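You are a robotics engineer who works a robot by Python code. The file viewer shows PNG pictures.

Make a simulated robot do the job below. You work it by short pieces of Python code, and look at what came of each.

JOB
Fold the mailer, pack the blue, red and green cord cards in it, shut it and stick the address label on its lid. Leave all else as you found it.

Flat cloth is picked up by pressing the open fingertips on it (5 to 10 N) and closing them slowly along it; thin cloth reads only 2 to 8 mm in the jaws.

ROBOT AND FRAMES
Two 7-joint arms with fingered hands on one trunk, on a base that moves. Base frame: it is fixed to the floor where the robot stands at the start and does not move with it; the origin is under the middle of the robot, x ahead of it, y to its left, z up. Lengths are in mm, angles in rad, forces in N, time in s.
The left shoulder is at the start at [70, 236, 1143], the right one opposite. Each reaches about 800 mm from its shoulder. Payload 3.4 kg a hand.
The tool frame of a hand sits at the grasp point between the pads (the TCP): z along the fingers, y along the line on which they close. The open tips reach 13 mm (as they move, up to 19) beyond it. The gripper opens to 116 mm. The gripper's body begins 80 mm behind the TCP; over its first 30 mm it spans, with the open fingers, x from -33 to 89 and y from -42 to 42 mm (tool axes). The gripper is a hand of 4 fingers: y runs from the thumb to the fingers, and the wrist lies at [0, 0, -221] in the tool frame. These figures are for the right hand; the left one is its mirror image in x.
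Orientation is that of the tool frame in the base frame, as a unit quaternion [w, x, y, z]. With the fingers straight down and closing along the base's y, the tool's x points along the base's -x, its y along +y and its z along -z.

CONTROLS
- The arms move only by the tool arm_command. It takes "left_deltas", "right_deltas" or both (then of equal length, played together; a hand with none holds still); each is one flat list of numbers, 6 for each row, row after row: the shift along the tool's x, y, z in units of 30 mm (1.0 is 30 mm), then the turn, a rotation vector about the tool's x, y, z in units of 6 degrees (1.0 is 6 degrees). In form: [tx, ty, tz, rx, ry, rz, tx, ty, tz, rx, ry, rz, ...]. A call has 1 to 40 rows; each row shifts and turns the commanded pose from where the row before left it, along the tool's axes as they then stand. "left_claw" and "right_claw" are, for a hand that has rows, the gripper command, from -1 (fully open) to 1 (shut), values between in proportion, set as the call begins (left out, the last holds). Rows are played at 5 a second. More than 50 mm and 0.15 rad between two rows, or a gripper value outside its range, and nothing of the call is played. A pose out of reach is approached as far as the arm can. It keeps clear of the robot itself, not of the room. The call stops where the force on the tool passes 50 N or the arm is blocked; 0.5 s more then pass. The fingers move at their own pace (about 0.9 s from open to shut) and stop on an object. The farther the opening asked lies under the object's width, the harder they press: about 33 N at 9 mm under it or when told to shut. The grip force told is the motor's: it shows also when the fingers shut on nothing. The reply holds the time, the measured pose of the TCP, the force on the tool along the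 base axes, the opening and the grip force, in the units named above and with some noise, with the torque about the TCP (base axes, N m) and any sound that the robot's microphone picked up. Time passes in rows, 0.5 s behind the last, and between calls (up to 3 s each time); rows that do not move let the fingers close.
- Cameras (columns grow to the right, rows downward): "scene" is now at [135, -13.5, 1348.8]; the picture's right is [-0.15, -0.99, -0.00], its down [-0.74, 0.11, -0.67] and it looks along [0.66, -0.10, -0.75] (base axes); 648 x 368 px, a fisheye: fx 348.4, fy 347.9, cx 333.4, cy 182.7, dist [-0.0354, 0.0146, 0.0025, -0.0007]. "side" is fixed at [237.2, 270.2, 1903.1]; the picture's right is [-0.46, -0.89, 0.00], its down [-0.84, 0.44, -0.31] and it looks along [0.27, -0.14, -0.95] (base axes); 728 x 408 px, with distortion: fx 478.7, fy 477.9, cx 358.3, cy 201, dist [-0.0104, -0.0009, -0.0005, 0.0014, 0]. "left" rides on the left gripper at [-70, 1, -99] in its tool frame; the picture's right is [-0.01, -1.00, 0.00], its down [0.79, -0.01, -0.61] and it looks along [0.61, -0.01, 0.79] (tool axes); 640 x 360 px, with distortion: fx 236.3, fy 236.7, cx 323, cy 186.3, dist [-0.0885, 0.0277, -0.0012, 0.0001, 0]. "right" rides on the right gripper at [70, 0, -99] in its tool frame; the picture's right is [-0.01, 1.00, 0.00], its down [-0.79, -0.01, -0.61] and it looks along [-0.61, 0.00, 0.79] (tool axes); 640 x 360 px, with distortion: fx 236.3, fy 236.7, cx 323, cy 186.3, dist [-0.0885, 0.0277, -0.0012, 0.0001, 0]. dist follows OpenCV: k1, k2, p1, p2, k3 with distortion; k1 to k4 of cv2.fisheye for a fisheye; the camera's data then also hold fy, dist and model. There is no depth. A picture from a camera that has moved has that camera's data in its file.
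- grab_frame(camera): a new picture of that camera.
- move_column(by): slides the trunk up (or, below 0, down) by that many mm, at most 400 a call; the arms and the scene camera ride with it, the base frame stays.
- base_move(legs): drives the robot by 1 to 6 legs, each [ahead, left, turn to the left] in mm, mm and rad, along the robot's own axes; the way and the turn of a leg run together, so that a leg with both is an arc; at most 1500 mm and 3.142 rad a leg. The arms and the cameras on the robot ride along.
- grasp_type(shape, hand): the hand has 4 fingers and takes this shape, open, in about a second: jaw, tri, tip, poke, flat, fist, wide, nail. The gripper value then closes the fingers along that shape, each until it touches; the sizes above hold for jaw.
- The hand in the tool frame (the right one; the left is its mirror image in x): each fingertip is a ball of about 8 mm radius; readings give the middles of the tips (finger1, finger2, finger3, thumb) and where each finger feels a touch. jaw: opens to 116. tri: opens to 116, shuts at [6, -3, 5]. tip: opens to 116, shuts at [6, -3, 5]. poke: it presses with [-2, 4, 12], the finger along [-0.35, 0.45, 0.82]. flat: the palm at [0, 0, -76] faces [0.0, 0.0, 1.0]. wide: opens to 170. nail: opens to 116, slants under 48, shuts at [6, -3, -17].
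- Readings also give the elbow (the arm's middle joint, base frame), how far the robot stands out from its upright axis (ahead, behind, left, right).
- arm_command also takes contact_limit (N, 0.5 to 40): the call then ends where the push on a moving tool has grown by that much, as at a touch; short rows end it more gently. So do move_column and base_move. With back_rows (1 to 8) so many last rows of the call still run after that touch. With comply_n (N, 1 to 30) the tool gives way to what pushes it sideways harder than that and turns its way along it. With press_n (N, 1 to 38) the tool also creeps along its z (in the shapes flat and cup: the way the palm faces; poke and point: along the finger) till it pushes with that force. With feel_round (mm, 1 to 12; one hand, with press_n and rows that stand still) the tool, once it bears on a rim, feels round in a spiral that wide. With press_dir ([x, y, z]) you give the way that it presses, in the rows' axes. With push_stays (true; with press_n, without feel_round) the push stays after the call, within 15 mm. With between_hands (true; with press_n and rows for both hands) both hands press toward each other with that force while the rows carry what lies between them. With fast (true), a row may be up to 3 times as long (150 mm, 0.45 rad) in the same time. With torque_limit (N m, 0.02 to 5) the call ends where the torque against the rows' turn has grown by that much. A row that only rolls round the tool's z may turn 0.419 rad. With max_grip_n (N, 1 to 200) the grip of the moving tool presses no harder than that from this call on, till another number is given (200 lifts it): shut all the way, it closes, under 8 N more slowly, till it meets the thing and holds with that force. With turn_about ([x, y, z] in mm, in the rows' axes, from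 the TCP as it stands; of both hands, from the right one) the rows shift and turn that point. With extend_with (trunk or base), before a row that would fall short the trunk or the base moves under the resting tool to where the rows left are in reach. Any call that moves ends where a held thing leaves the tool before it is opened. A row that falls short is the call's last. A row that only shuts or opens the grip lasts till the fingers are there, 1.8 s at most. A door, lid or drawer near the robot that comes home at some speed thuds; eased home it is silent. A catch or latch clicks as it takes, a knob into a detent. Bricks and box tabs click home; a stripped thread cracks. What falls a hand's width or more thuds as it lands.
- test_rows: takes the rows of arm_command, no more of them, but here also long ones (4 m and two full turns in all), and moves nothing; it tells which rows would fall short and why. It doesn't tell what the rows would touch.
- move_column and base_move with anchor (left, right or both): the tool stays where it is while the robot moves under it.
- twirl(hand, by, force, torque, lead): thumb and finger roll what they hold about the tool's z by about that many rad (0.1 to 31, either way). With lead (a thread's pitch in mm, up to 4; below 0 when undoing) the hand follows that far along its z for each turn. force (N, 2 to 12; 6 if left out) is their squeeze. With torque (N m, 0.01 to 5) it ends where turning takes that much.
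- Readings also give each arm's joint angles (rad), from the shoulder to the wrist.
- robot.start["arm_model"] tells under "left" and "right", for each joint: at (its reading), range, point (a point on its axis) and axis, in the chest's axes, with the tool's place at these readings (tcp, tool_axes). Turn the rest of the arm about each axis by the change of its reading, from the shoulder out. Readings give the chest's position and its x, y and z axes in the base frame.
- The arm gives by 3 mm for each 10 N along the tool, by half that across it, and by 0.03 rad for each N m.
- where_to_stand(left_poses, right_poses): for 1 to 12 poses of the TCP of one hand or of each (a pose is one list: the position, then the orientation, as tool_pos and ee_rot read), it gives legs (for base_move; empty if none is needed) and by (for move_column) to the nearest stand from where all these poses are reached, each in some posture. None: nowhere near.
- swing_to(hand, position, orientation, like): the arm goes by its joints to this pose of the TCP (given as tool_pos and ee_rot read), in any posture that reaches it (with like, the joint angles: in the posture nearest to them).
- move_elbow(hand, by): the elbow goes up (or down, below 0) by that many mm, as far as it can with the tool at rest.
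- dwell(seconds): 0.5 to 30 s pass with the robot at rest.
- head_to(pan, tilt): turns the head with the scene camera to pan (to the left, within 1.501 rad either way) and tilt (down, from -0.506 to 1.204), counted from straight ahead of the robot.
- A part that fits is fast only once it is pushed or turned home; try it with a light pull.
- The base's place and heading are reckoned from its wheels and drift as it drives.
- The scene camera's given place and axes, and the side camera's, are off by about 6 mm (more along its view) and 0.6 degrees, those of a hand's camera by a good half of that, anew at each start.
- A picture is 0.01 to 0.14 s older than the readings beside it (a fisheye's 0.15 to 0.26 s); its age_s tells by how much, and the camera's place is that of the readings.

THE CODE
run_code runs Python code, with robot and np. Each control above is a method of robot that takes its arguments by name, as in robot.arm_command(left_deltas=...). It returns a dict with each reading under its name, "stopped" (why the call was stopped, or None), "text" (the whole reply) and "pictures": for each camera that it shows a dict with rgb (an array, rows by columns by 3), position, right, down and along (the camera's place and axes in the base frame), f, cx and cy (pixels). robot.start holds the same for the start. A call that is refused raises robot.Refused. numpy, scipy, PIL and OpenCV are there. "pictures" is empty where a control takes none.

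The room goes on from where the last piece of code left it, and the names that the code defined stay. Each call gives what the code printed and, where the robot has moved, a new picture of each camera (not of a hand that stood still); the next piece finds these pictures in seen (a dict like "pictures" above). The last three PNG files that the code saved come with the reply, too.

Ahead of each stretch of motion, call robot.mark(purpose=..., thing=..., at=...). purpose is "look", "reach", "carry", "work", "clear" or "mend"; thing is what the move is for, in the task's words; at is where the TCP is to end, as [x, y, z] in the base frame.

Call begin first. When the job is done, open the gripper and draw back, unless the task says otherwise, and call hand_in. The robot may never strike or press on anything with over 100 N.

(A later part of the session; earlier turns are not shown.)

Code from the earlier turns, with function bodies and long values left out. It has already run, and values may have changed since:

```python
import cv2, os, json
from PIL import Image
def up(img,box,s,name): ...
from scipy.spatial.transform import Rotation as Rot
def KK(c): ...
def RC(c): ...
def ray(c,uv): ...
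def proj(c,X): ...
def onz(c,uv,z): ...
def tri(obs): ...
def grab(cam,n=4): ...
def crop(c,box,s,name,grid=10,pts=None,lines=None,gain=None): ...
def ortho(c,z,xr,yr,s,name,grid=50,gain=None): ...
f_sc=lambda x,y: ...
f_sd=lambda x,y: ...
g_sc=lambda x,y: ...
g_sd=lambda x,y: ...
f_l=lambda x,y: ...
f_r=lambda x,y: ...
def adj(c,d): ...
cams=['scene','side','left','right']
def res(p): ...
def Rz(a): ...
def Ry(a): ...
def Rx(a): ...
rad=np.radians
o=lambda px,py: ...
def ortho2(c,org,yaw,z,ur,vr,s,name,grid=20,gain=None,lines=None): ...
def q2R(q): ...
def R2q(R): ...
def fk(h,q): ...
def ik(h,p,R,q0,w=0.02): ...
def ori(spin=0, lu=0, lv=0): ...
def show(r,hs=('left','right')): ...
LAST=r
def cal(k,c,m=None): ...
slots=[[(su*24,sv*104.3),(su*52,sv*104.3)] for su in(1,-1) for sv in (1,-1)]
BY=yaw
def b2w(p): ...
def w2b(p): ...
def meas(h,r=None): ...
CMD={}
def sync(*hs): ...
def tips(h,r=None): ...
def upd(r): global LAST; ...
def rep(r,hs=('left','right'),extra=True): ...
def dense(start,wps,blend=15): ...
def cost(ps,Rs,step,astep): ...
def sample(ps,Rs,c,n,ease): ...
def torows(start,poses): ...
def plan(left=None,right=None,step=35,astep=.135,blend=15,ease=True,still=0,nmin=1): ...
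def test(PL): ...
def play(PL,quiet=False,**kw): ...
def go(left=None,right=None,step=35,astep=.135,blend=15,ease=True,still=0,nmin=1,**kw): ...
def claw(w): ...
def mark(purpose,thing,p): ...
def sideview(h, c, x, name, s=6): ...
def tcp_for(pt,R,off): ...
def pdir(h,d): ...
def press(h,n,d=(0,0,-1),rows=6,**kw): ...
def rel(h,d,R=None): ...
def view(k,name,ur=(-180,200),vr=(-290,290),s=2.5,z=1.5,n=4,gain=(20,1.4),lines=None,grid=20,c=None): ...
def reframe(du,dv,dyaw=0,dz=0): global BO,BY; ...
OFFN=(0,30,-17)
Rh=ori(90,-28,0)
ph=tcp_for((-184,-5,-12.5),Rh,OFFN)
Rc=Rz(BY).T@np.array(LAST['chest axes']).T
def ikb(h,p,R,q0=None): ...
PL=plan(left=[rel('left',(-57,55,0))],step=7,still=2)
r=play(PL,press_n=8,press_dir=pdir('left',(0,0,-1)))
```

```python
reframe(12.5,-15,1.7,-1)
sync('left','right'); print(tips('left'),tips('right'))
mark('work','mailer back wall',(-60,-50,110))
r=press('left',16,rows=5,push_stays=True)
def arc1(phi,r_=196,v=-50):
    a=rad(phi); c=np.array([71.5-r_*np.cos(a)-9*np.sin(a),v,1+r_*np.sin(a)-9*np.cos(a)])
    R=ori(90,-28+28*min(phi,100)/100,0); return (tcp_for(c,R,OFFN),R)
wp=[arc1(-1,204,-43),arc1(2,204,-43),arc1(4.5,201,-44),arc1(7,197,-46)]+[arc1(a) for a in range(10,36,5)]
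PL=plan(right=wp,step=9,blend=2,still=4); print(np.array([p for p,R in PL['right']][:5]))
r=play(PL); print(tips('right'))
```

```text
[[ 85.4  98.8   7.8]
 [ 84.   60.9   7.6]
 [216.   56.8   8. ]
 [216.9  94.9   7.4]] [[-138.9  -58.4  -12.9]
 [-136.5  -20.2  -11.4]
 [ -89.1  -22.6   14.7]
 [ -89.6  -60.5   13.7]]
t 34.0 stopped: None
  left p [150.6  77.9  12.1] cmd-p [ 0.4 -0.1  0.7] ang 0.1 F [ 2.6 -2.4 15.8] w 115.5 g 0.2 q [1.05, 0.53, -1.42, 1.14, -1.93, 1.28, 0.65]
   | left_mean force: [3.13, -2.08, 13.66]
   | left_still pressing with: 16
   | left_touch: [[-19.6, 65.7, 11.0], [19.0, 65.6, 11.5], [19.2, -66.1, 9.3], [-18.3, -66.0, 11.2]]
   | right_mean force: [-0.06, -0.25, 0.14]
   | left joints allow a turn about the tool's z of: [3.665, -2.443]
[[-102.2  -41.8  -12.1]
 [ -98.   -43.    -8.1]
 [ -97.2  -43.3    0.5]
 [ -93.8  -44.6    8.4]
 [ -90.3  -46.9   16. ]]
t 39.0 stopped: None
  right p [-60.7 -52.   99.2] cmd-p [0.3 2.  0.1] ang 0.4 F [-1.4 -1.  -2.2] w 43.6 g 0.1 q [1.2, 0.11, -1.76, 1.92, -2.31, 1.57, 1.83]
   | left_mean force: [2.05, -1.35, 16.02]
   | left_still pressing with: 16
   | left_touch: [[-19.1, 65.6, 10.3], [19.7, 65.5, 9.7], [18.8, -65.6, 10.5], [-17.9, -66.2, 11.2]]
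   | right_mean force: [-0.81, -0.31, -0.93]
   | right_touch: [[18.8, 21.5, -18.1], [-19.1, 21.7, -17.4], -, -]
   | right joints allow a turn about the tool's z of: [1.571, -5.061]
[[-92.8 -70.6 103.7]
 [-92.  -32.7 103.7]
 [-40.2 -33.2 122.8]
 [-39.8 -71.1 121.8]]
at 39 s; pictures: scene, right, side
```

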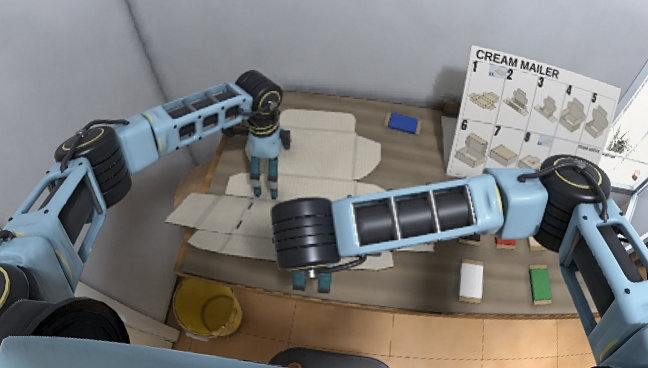

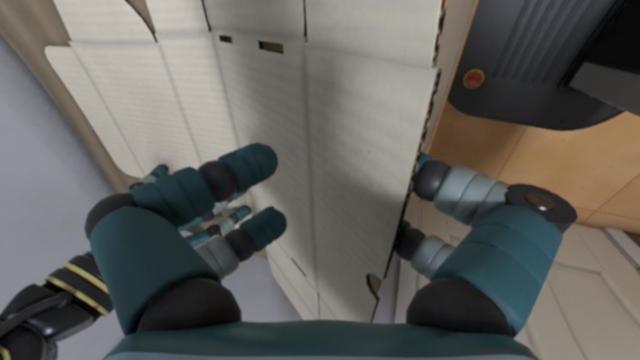

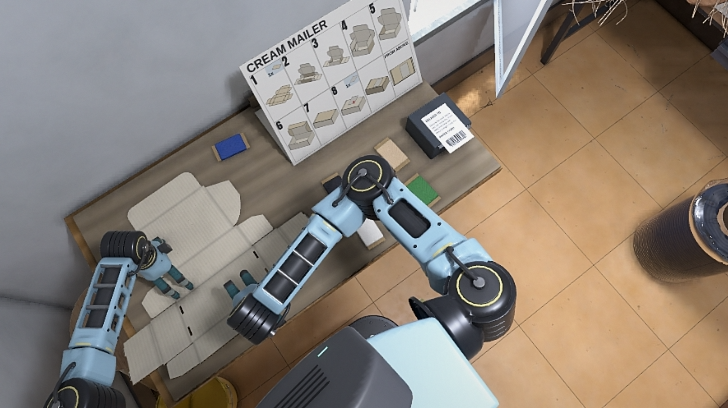

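```python
def Tm(R=np.eye(3),t=(0,0,0)):
    T=np.eye(4); T[:3,:3]=R; T[:3,3]=t; return T
def hinge(p,ax,deg):
    R=Rot.from_rotvec(np.array(ax,float)*rad(deg)).as_matrix(); p=np.array(p,float); return Tm(R,p-R@p)
ST=dict(fw=0,rw=0,lid=0,tuck=0,wl=0,wr=0,efl=0,efr=0,erl=0,err=0,sl=0,sr=0,r1l=0,r1r=0,r2l=0,r2r=0)
ZH=1.0
def panels(a=None,T0=np.eye(4),**kw):
    a=dict(ST if a is None else a); a.update(kw); P={}
    H=lambda u,v,ax,d:hinge((u,v,ZH),ax,d)
    P['base']=(T0,[(-71.5,-110.5),(-71.5,110.5),(71.5,110.5),(71.5,-110.5)])
    Tf=T0@H(-71.5,0,(0,1,0),a['fw']); P['fw']=(Tf,[(-71.5,-107.5),(-71.5,107.5),(-140.5,107.5),(-140.5,10),(-133,7),(-130.5,0),(-133,-7),(-140.5,-10),(-140.5,-107.5)])
    Tr=T0@H(71.5,0,(0,-1,0),a['rw']); P['rw']=(Tr,[(71.5,-107.5),(71.5,107.5),(140.5,107.5),(140.5,-107.5)])
    Tl=Tr@H(140.5,0,(0,-1,0),a['lid']); P['lid']=(Tl,[(140.5,-98.5),(140.5,98.5),(279.5,98.5),(279.5,-98.5)])
    P['tuck']=(Tl@H(279.5,0,(0,-1,0),a['tuck']),[(279.5,-95.5),(279.5,95.5),(325,95.5),(338,89),(343,77),(343,-77),(338,-89),(325,-95.5)])
    for s,n in((1,'l'),(-1,'r')):
        m=lambda L:[(u,s*v) for u,v in L]
        P['w'+n]=(Tl@H(0,s*98.5,(s,0,0),a['w'+n]),m([(143,98.5),(145,110),(152,123),(170,140),(201,160),(252,160),(272,98.5)]))
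        ear=[(75,107.5),(75,175.5),(123,175.5),(136.5,150),(139,107.5)]
        P['er'+n]=(Tr@H(0,s*107.5,(s,0,0),a['er'+n]),m(ear))
        P['ef'+n]=(Tf@H(0,s*107.5,(s,0,0),a['ef'+n]),m([(-u,v) for u,v in ear]))
        Ts=T0@H(0,s*110.5,(s,0,0),a['s'+n]); P['s'+n]=(Ts,m([(-73,110.5),(-73,180),(73,180),(73,110.5)]))
        T1=Ts@H(0,s*180,(s,0,0),a['r1'+n]); P['r1'+n]=(T1,m([(-70,180),(-70,186.5),(70,186.5),(70,180)]))
        P['r2'+n]=(T1@H(0,s*186.5,(s,0,0),a['r2'+n]),m([(-70,186.5),(-66,254.5),(66,254.5),(70,186.5)]))
    out={}
    for k,(T,L) in P.items():
        L=np.array([(u,v,ZH,1) for u,v in L+L[:1]]); out[k]=(L@T.T)[:,:3]
    for i,L in enumerate(slots): out['slot%d'%i]=(np.array([(u,v,ZH+1,1) for u,v in L])@T0.T)[:,:3]
    return out
def overlay(c,PN,box,s,name=None,gain=(0,1.2),only=None,pts=None):
    x0,y0,x1,y1=box; im=crop(c,box,s,None,grid=20,gain=gain); R=RC(c)
    for k,L in PN.items():
        if only and k not in only: continue
        Q=b2w(np.vstack([np.linspace(L[i],L[i+1],12) for i in range(len(L)-1)]))
        d=(Q-c['position'])@R.T; ok=d[:,2]>0.45*np.linalg.norm(d,axis=1)
        uv=(proj(c,Q)-[x0-.5,y0-.5])*s
        for i in range(len(Q)-1):
            if ok[i] and ok[i+1]: cv2.line(im,tuple(uv[i].round().astype(int).tolist()),tuple(uv[i+1].round().astype(int).tolist()),(255,0,0),1)
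    if pts is not None:
        for p in (proj(c,b2w(pts))-[x0-.5,y0-.5])*s: cv2.circle(im,tuple(p.round().astype(int).tolist()),3,(0,255,0),-1)
    if name: Image.fromarray(im).save(name)
    return im
CAM={}
def snap(n=4,ks=None):
    for k in ks or cams: CAM[k]=cal(k,grab(k,n)); CAM[k]['raw']=None
def four(PN,only=None,sb=(140,60,460,330),db=(80,120,380,408)):
    overlay(CAM['scene'],PN,sb,4,'a.png',only=only)
    a=overlay(CAM['left'],PN,(0,0,640,360),2,only=only); b=overlay(CAM['right'],PN,(0,0,640,360),2,only=only)
    Image.fromarray(np.vstack([a,b])).save('b.png')
    overlay(CAM['side'],PN,db,4,'c.png',only=only)
snap()
four(panels(T0=hinge((71.5,0,1),(0,1,0),34),rw=34,fw=3))
print(w2b(LAST['left_elbow']),w2b(LAST['right_elbow']))
```

```text
[-91.3 239.1 329.5] [ -87.9 -351.5  346.3]
at 39 s; pictures: a.png, b.png, c.png
```

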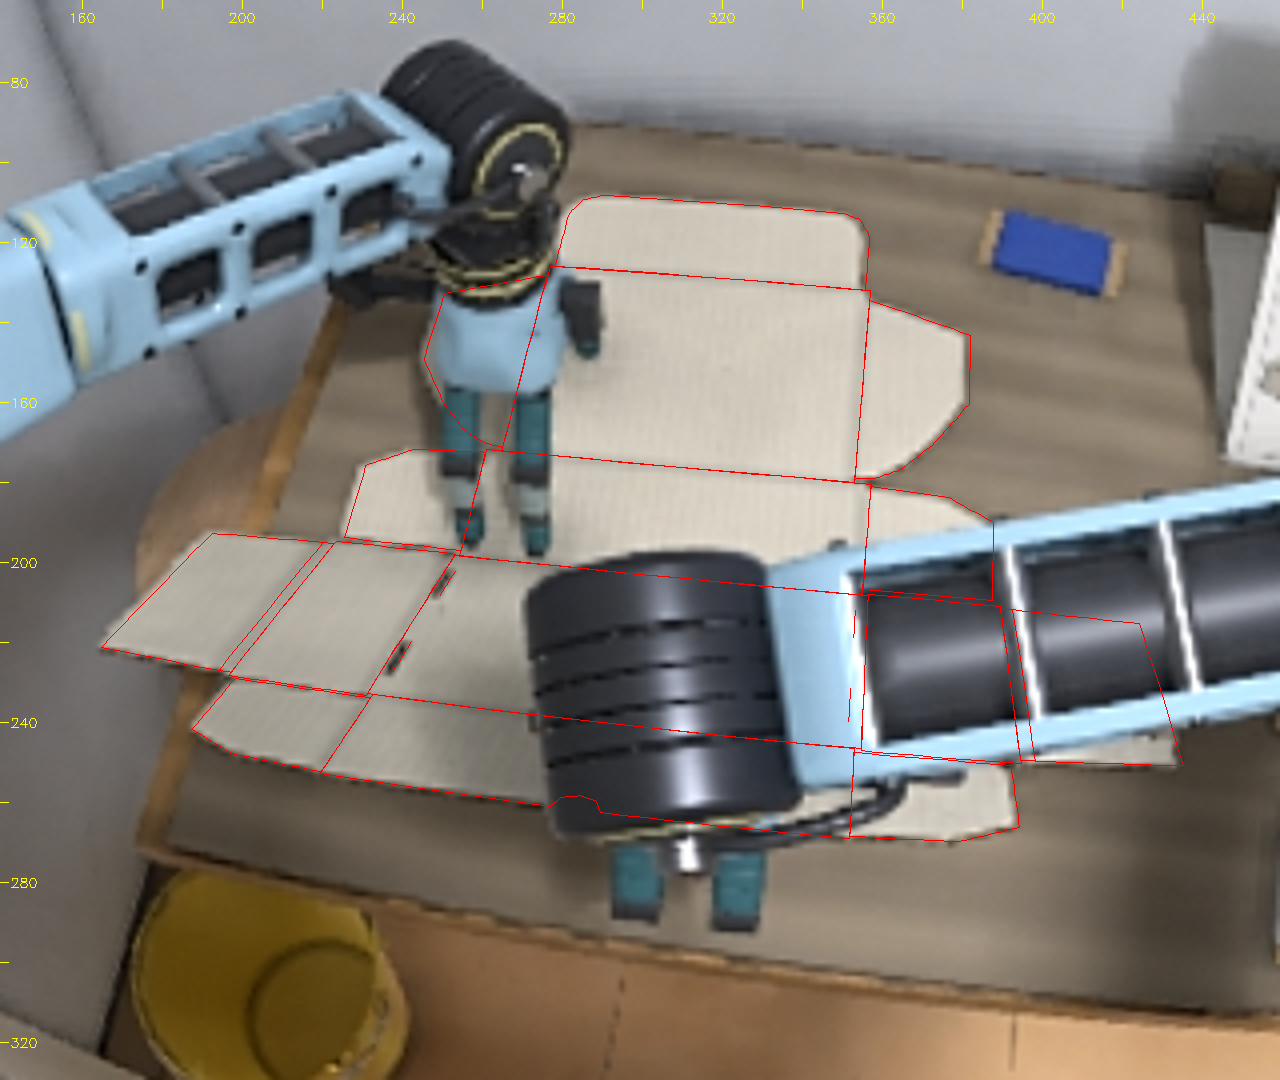

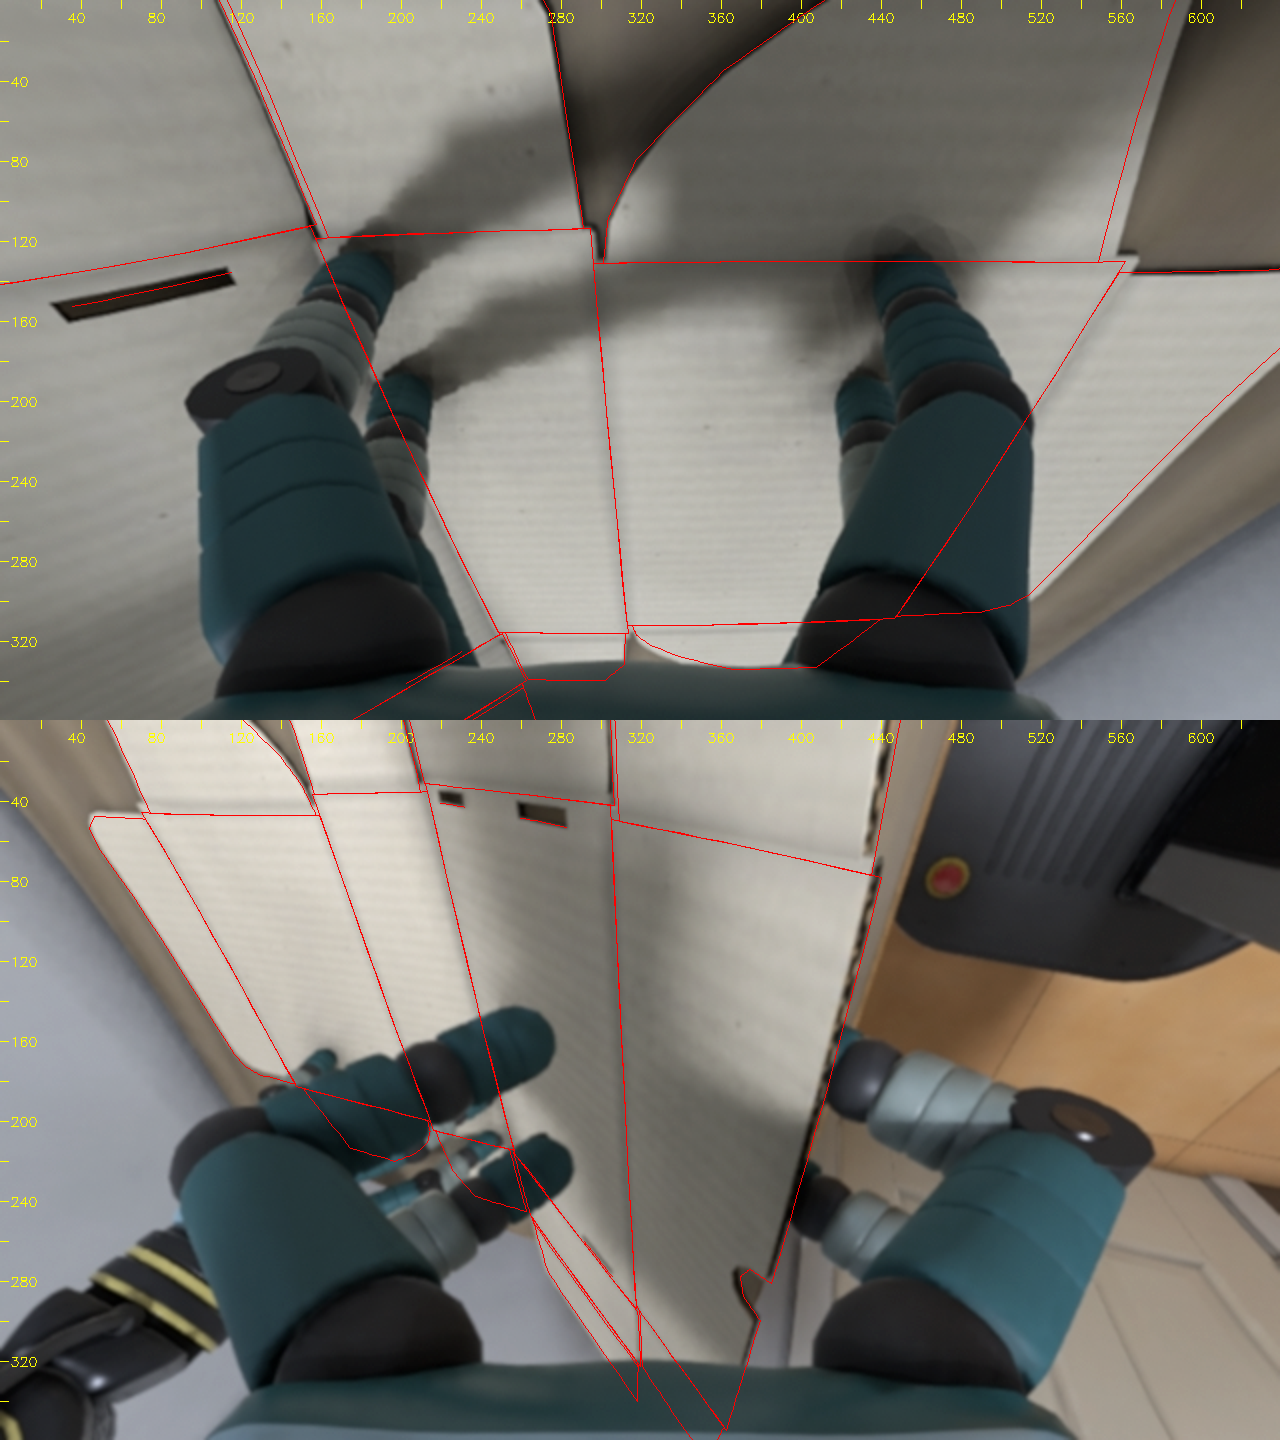

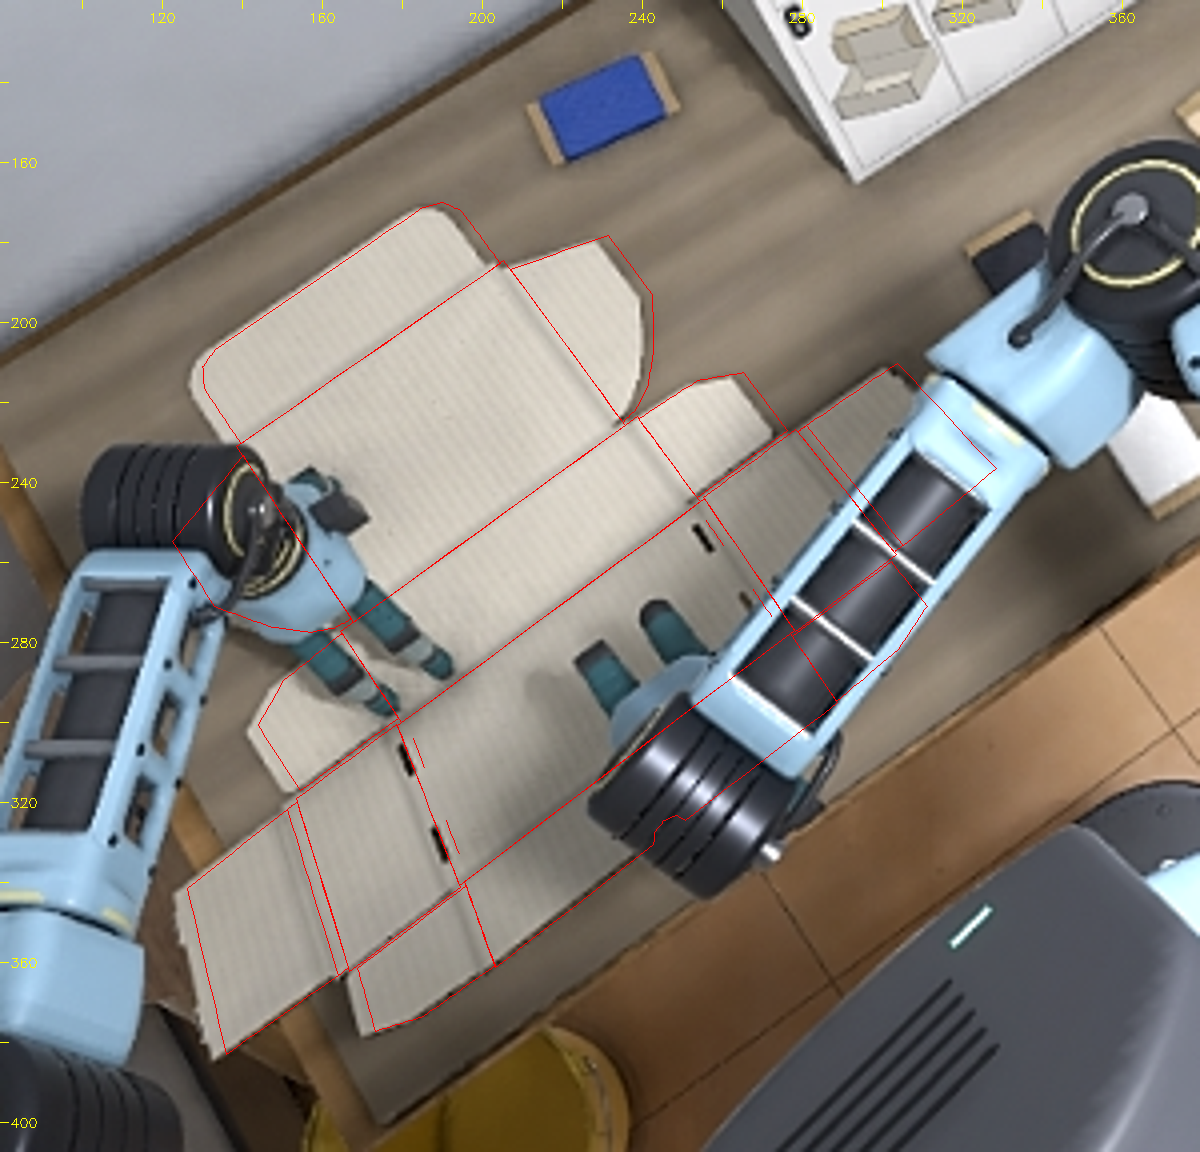

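```python
SIDE_SHIFT=Rz(BY)@np.array([0.5,-6.5,0])
_cal0=cal
def cal(k,c,m=None):
    c=_cal0(k,c,m)
    if k=='side': c['position']=c['position']+SIDE_SHIFT
    return c
mark('work','mailer back wall',arc1(100)[0])
PL=plan(right=[arc1(a) for a in range(40,91,5)],step=16,blend=2); t=robot.test_rows(right_deltas=torows(CMD['right'],PL['right'])); print(t['text'][:200])
r=play(PL,quiet=True)
r=go(right=[arc1(a) for a in range(92,103,2)],step=5,blend=2,ease=False,still=4,contact_limit=2.5); print(tips('right'))
snap(); 
c_=tips('right')[:2].mean(0); ph_=np.degrees(np.arctan2(c_[2]-1,71.5-c_[0]))+2.6; print(ph_)
four(panels(T0=hinge((71.5,0,1),(0,1,0),ph_-1),rw=ph_-1,fw=3))
```

```text
every row is in reach
right fingertips at the last pose, as now bent (base frame): [[575.0, 422.0, 960.0], [567.0, 459.0, 959.0], [621.0, 470.0, 962.0], [628.0, 432.0, 962.0]]
t 44.7 stopped: stopped in row 10 (right hand): the force on the tool changed by as much as was asked; the commanded pose now lies on the row's line, as far along as the tool got
  right p [129.5 -50.1 178.7] cmd-p [ 3.9  0.1 -1.1] ang 0.2 F [-2.3 -0.2  0.1] w 43.6 g 0.0 q [1.39, -0.16, -1.43, 0.83, -1.81, 1.57, 0.93]
   | left_still pressing with: 16
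   | left_touch: [[-19.4, 65.5, 10.8], [18.7, 65.7, 11.0], [19.1, -66.3, 10.5], [-19.2, -66.1, 11.0]]
   | right_touch: [[19.2, 20.9, -13.5], [-19.8, 20.6, -12.4], -, -]
   | right joints allow a turn about the tool's z of: [2.094, -3.84]
   | the left wrist leant on something, up to 6 N
   | stopped in row 10 (right hand): the force on the tool changed by as much as was asked; the commanded pose now lies on the row's line, as far along as the tool got
[[101.5 -69.1 193.1]
 [100.9 -31.1 194.5]
 [156.5 -31.3 194.6]
 [156.7 -69.2 193.5]]
101.34438234841481
at 45 s; pictures: scene, right, side, a.png, b.png, c.png
```

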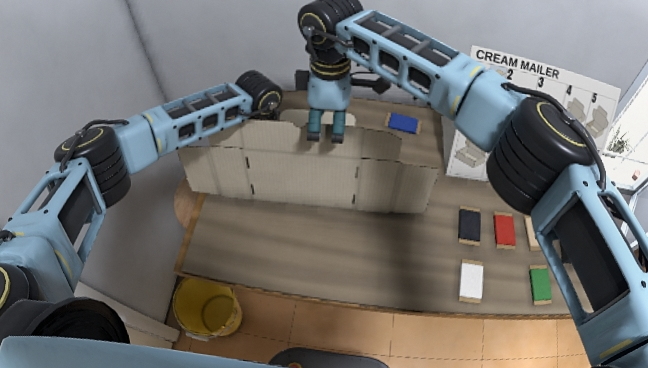

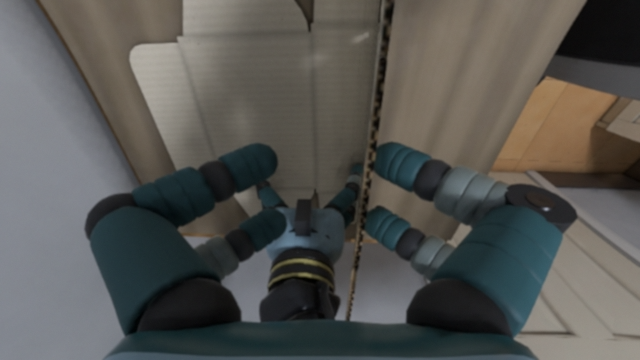

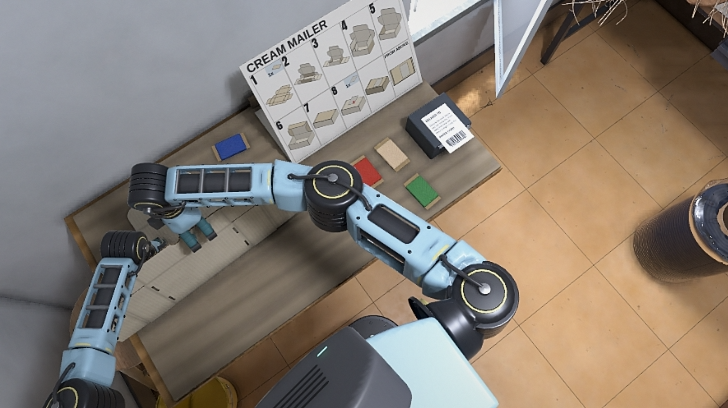

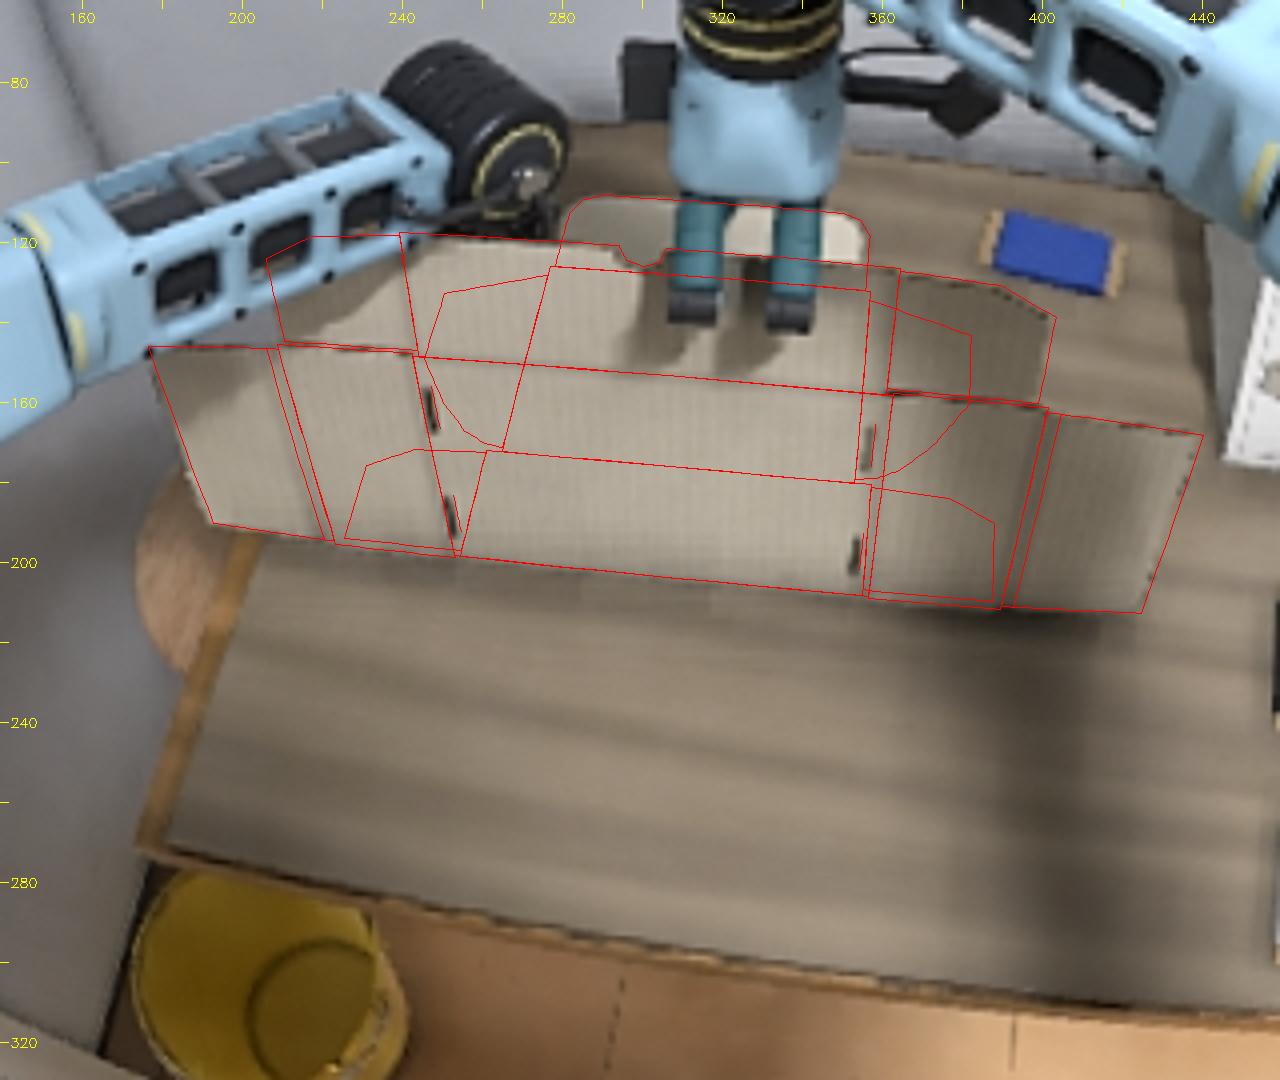

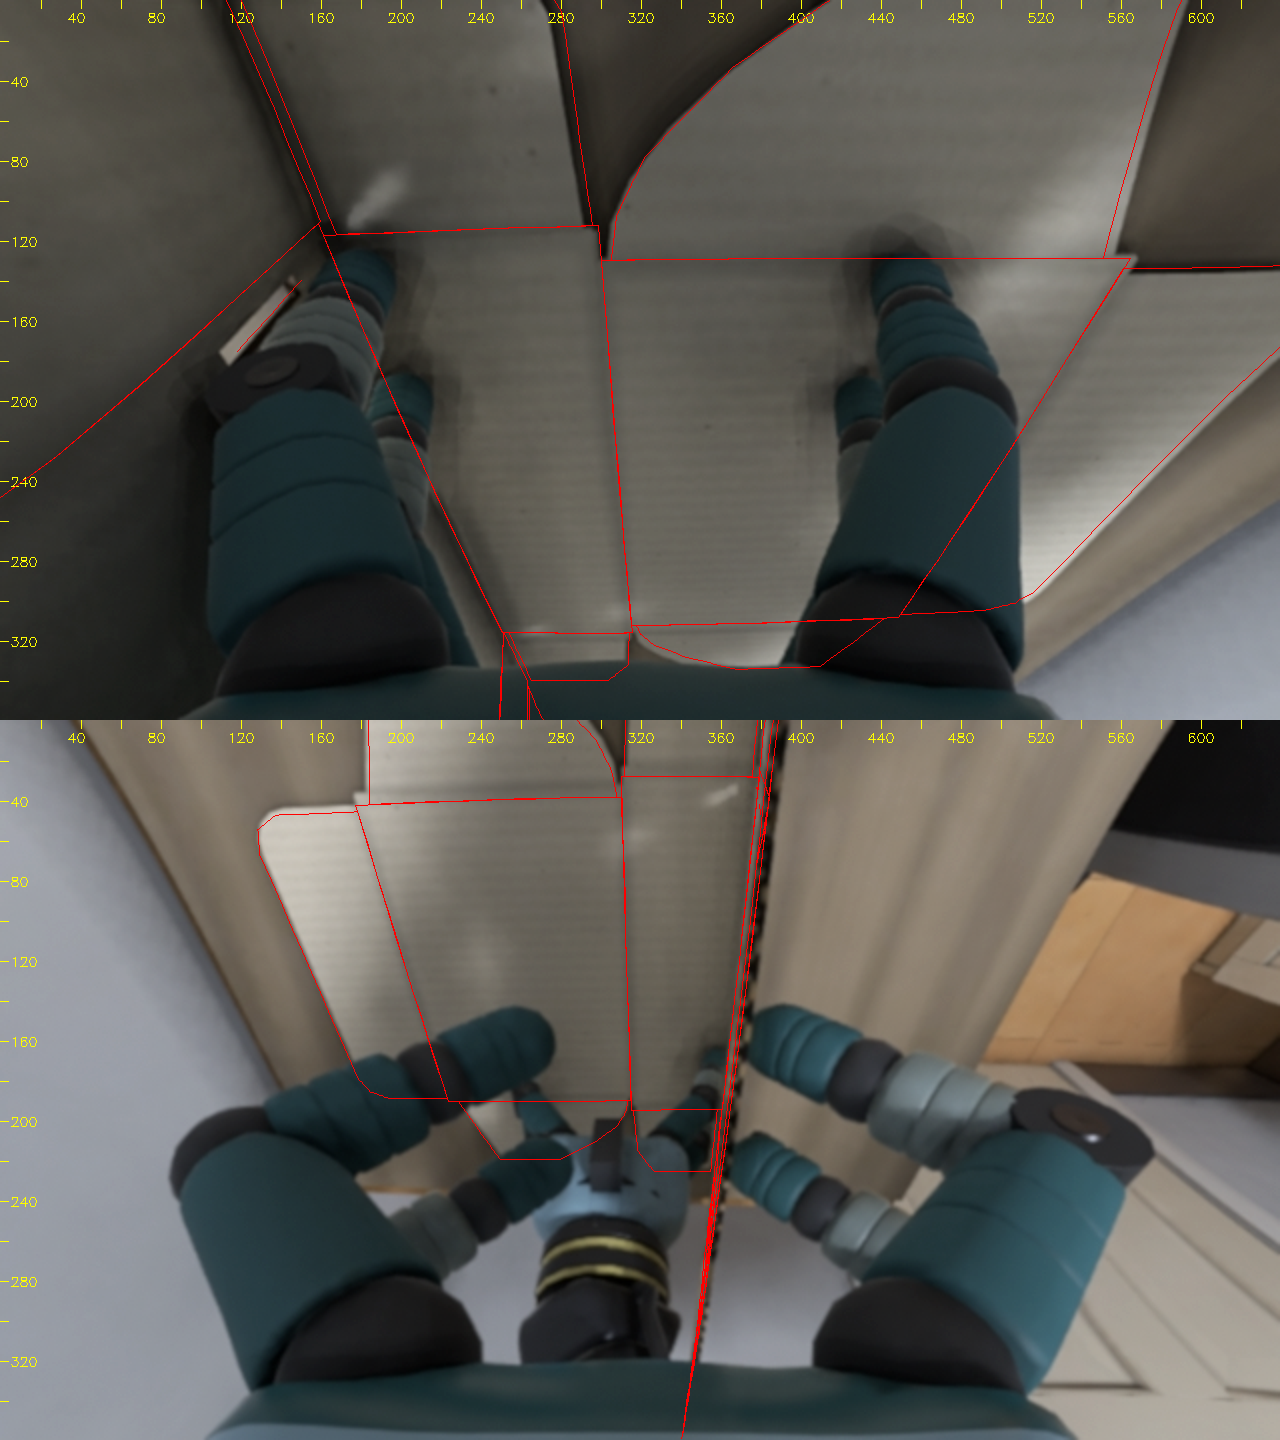

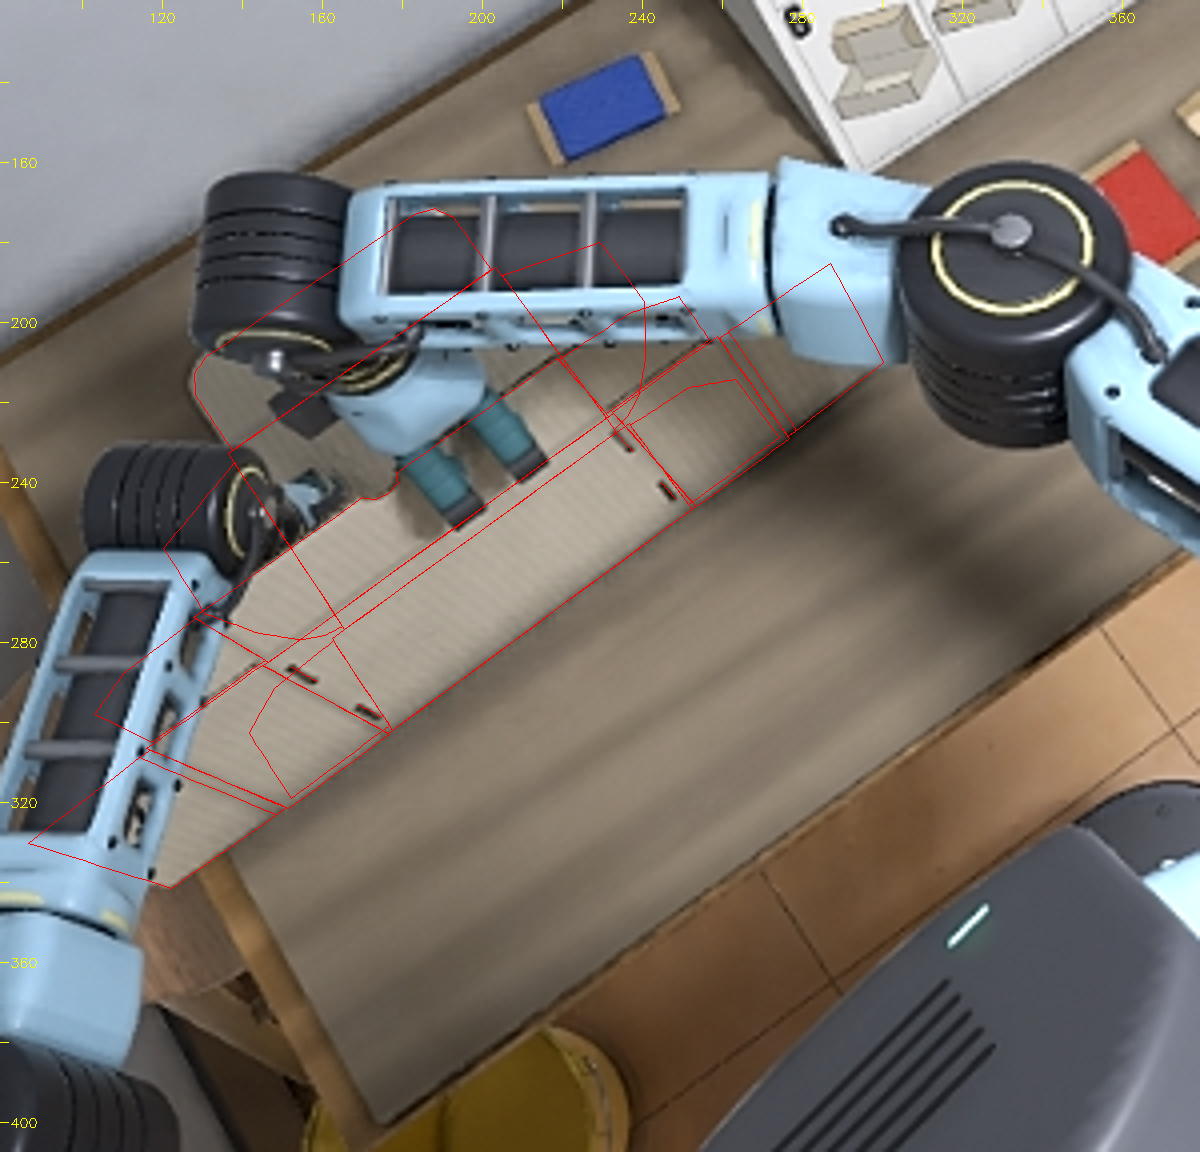

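```python
r=go(right=[arc1(a) for a in range(96,79,-4)],step=16,blend=2,still=4); print(tips('right'))
snap(); 
four(panels(T0=hinge((71.5,0,1),(0,1,0),80),rw=80,fw=0))
```

```text
t 46.9 stopped: None
  right p [ 60.6 -49.3 177.3] cmd-p [-0.5 -0.7  1.2] ang 0.4 F [-0.7 -0.3  0.9] w 42.8 g 0.0 q [1.35, 0.05, -1.48, 1.41, -1.89, 1.59, 1.29]
   | left_mean force: [1.28, -0.38, 16.73]
   | left_still pressing with: 16
   | left_touch: [[-18.6, 65.6, 10.5], [18.6, 65.4, 11.0], [19.8, -65.7, 11.2], [-19.2, -65.9, 11.3]]
   | right_mean force: [-0.57, -0.25, 0.11]
   | right joints allow a turn about the tool's z of: [1.745, -4.189]
[[ 32.1 -68.4 189.3]
 [ 32.1 -30.  190. ]
 [ 86.  -30.6 195.6]
 [ 86.3 -68.5 194.5]]
at 47 s; pictures: scene, right, side, a.png, b.png, c.png
```

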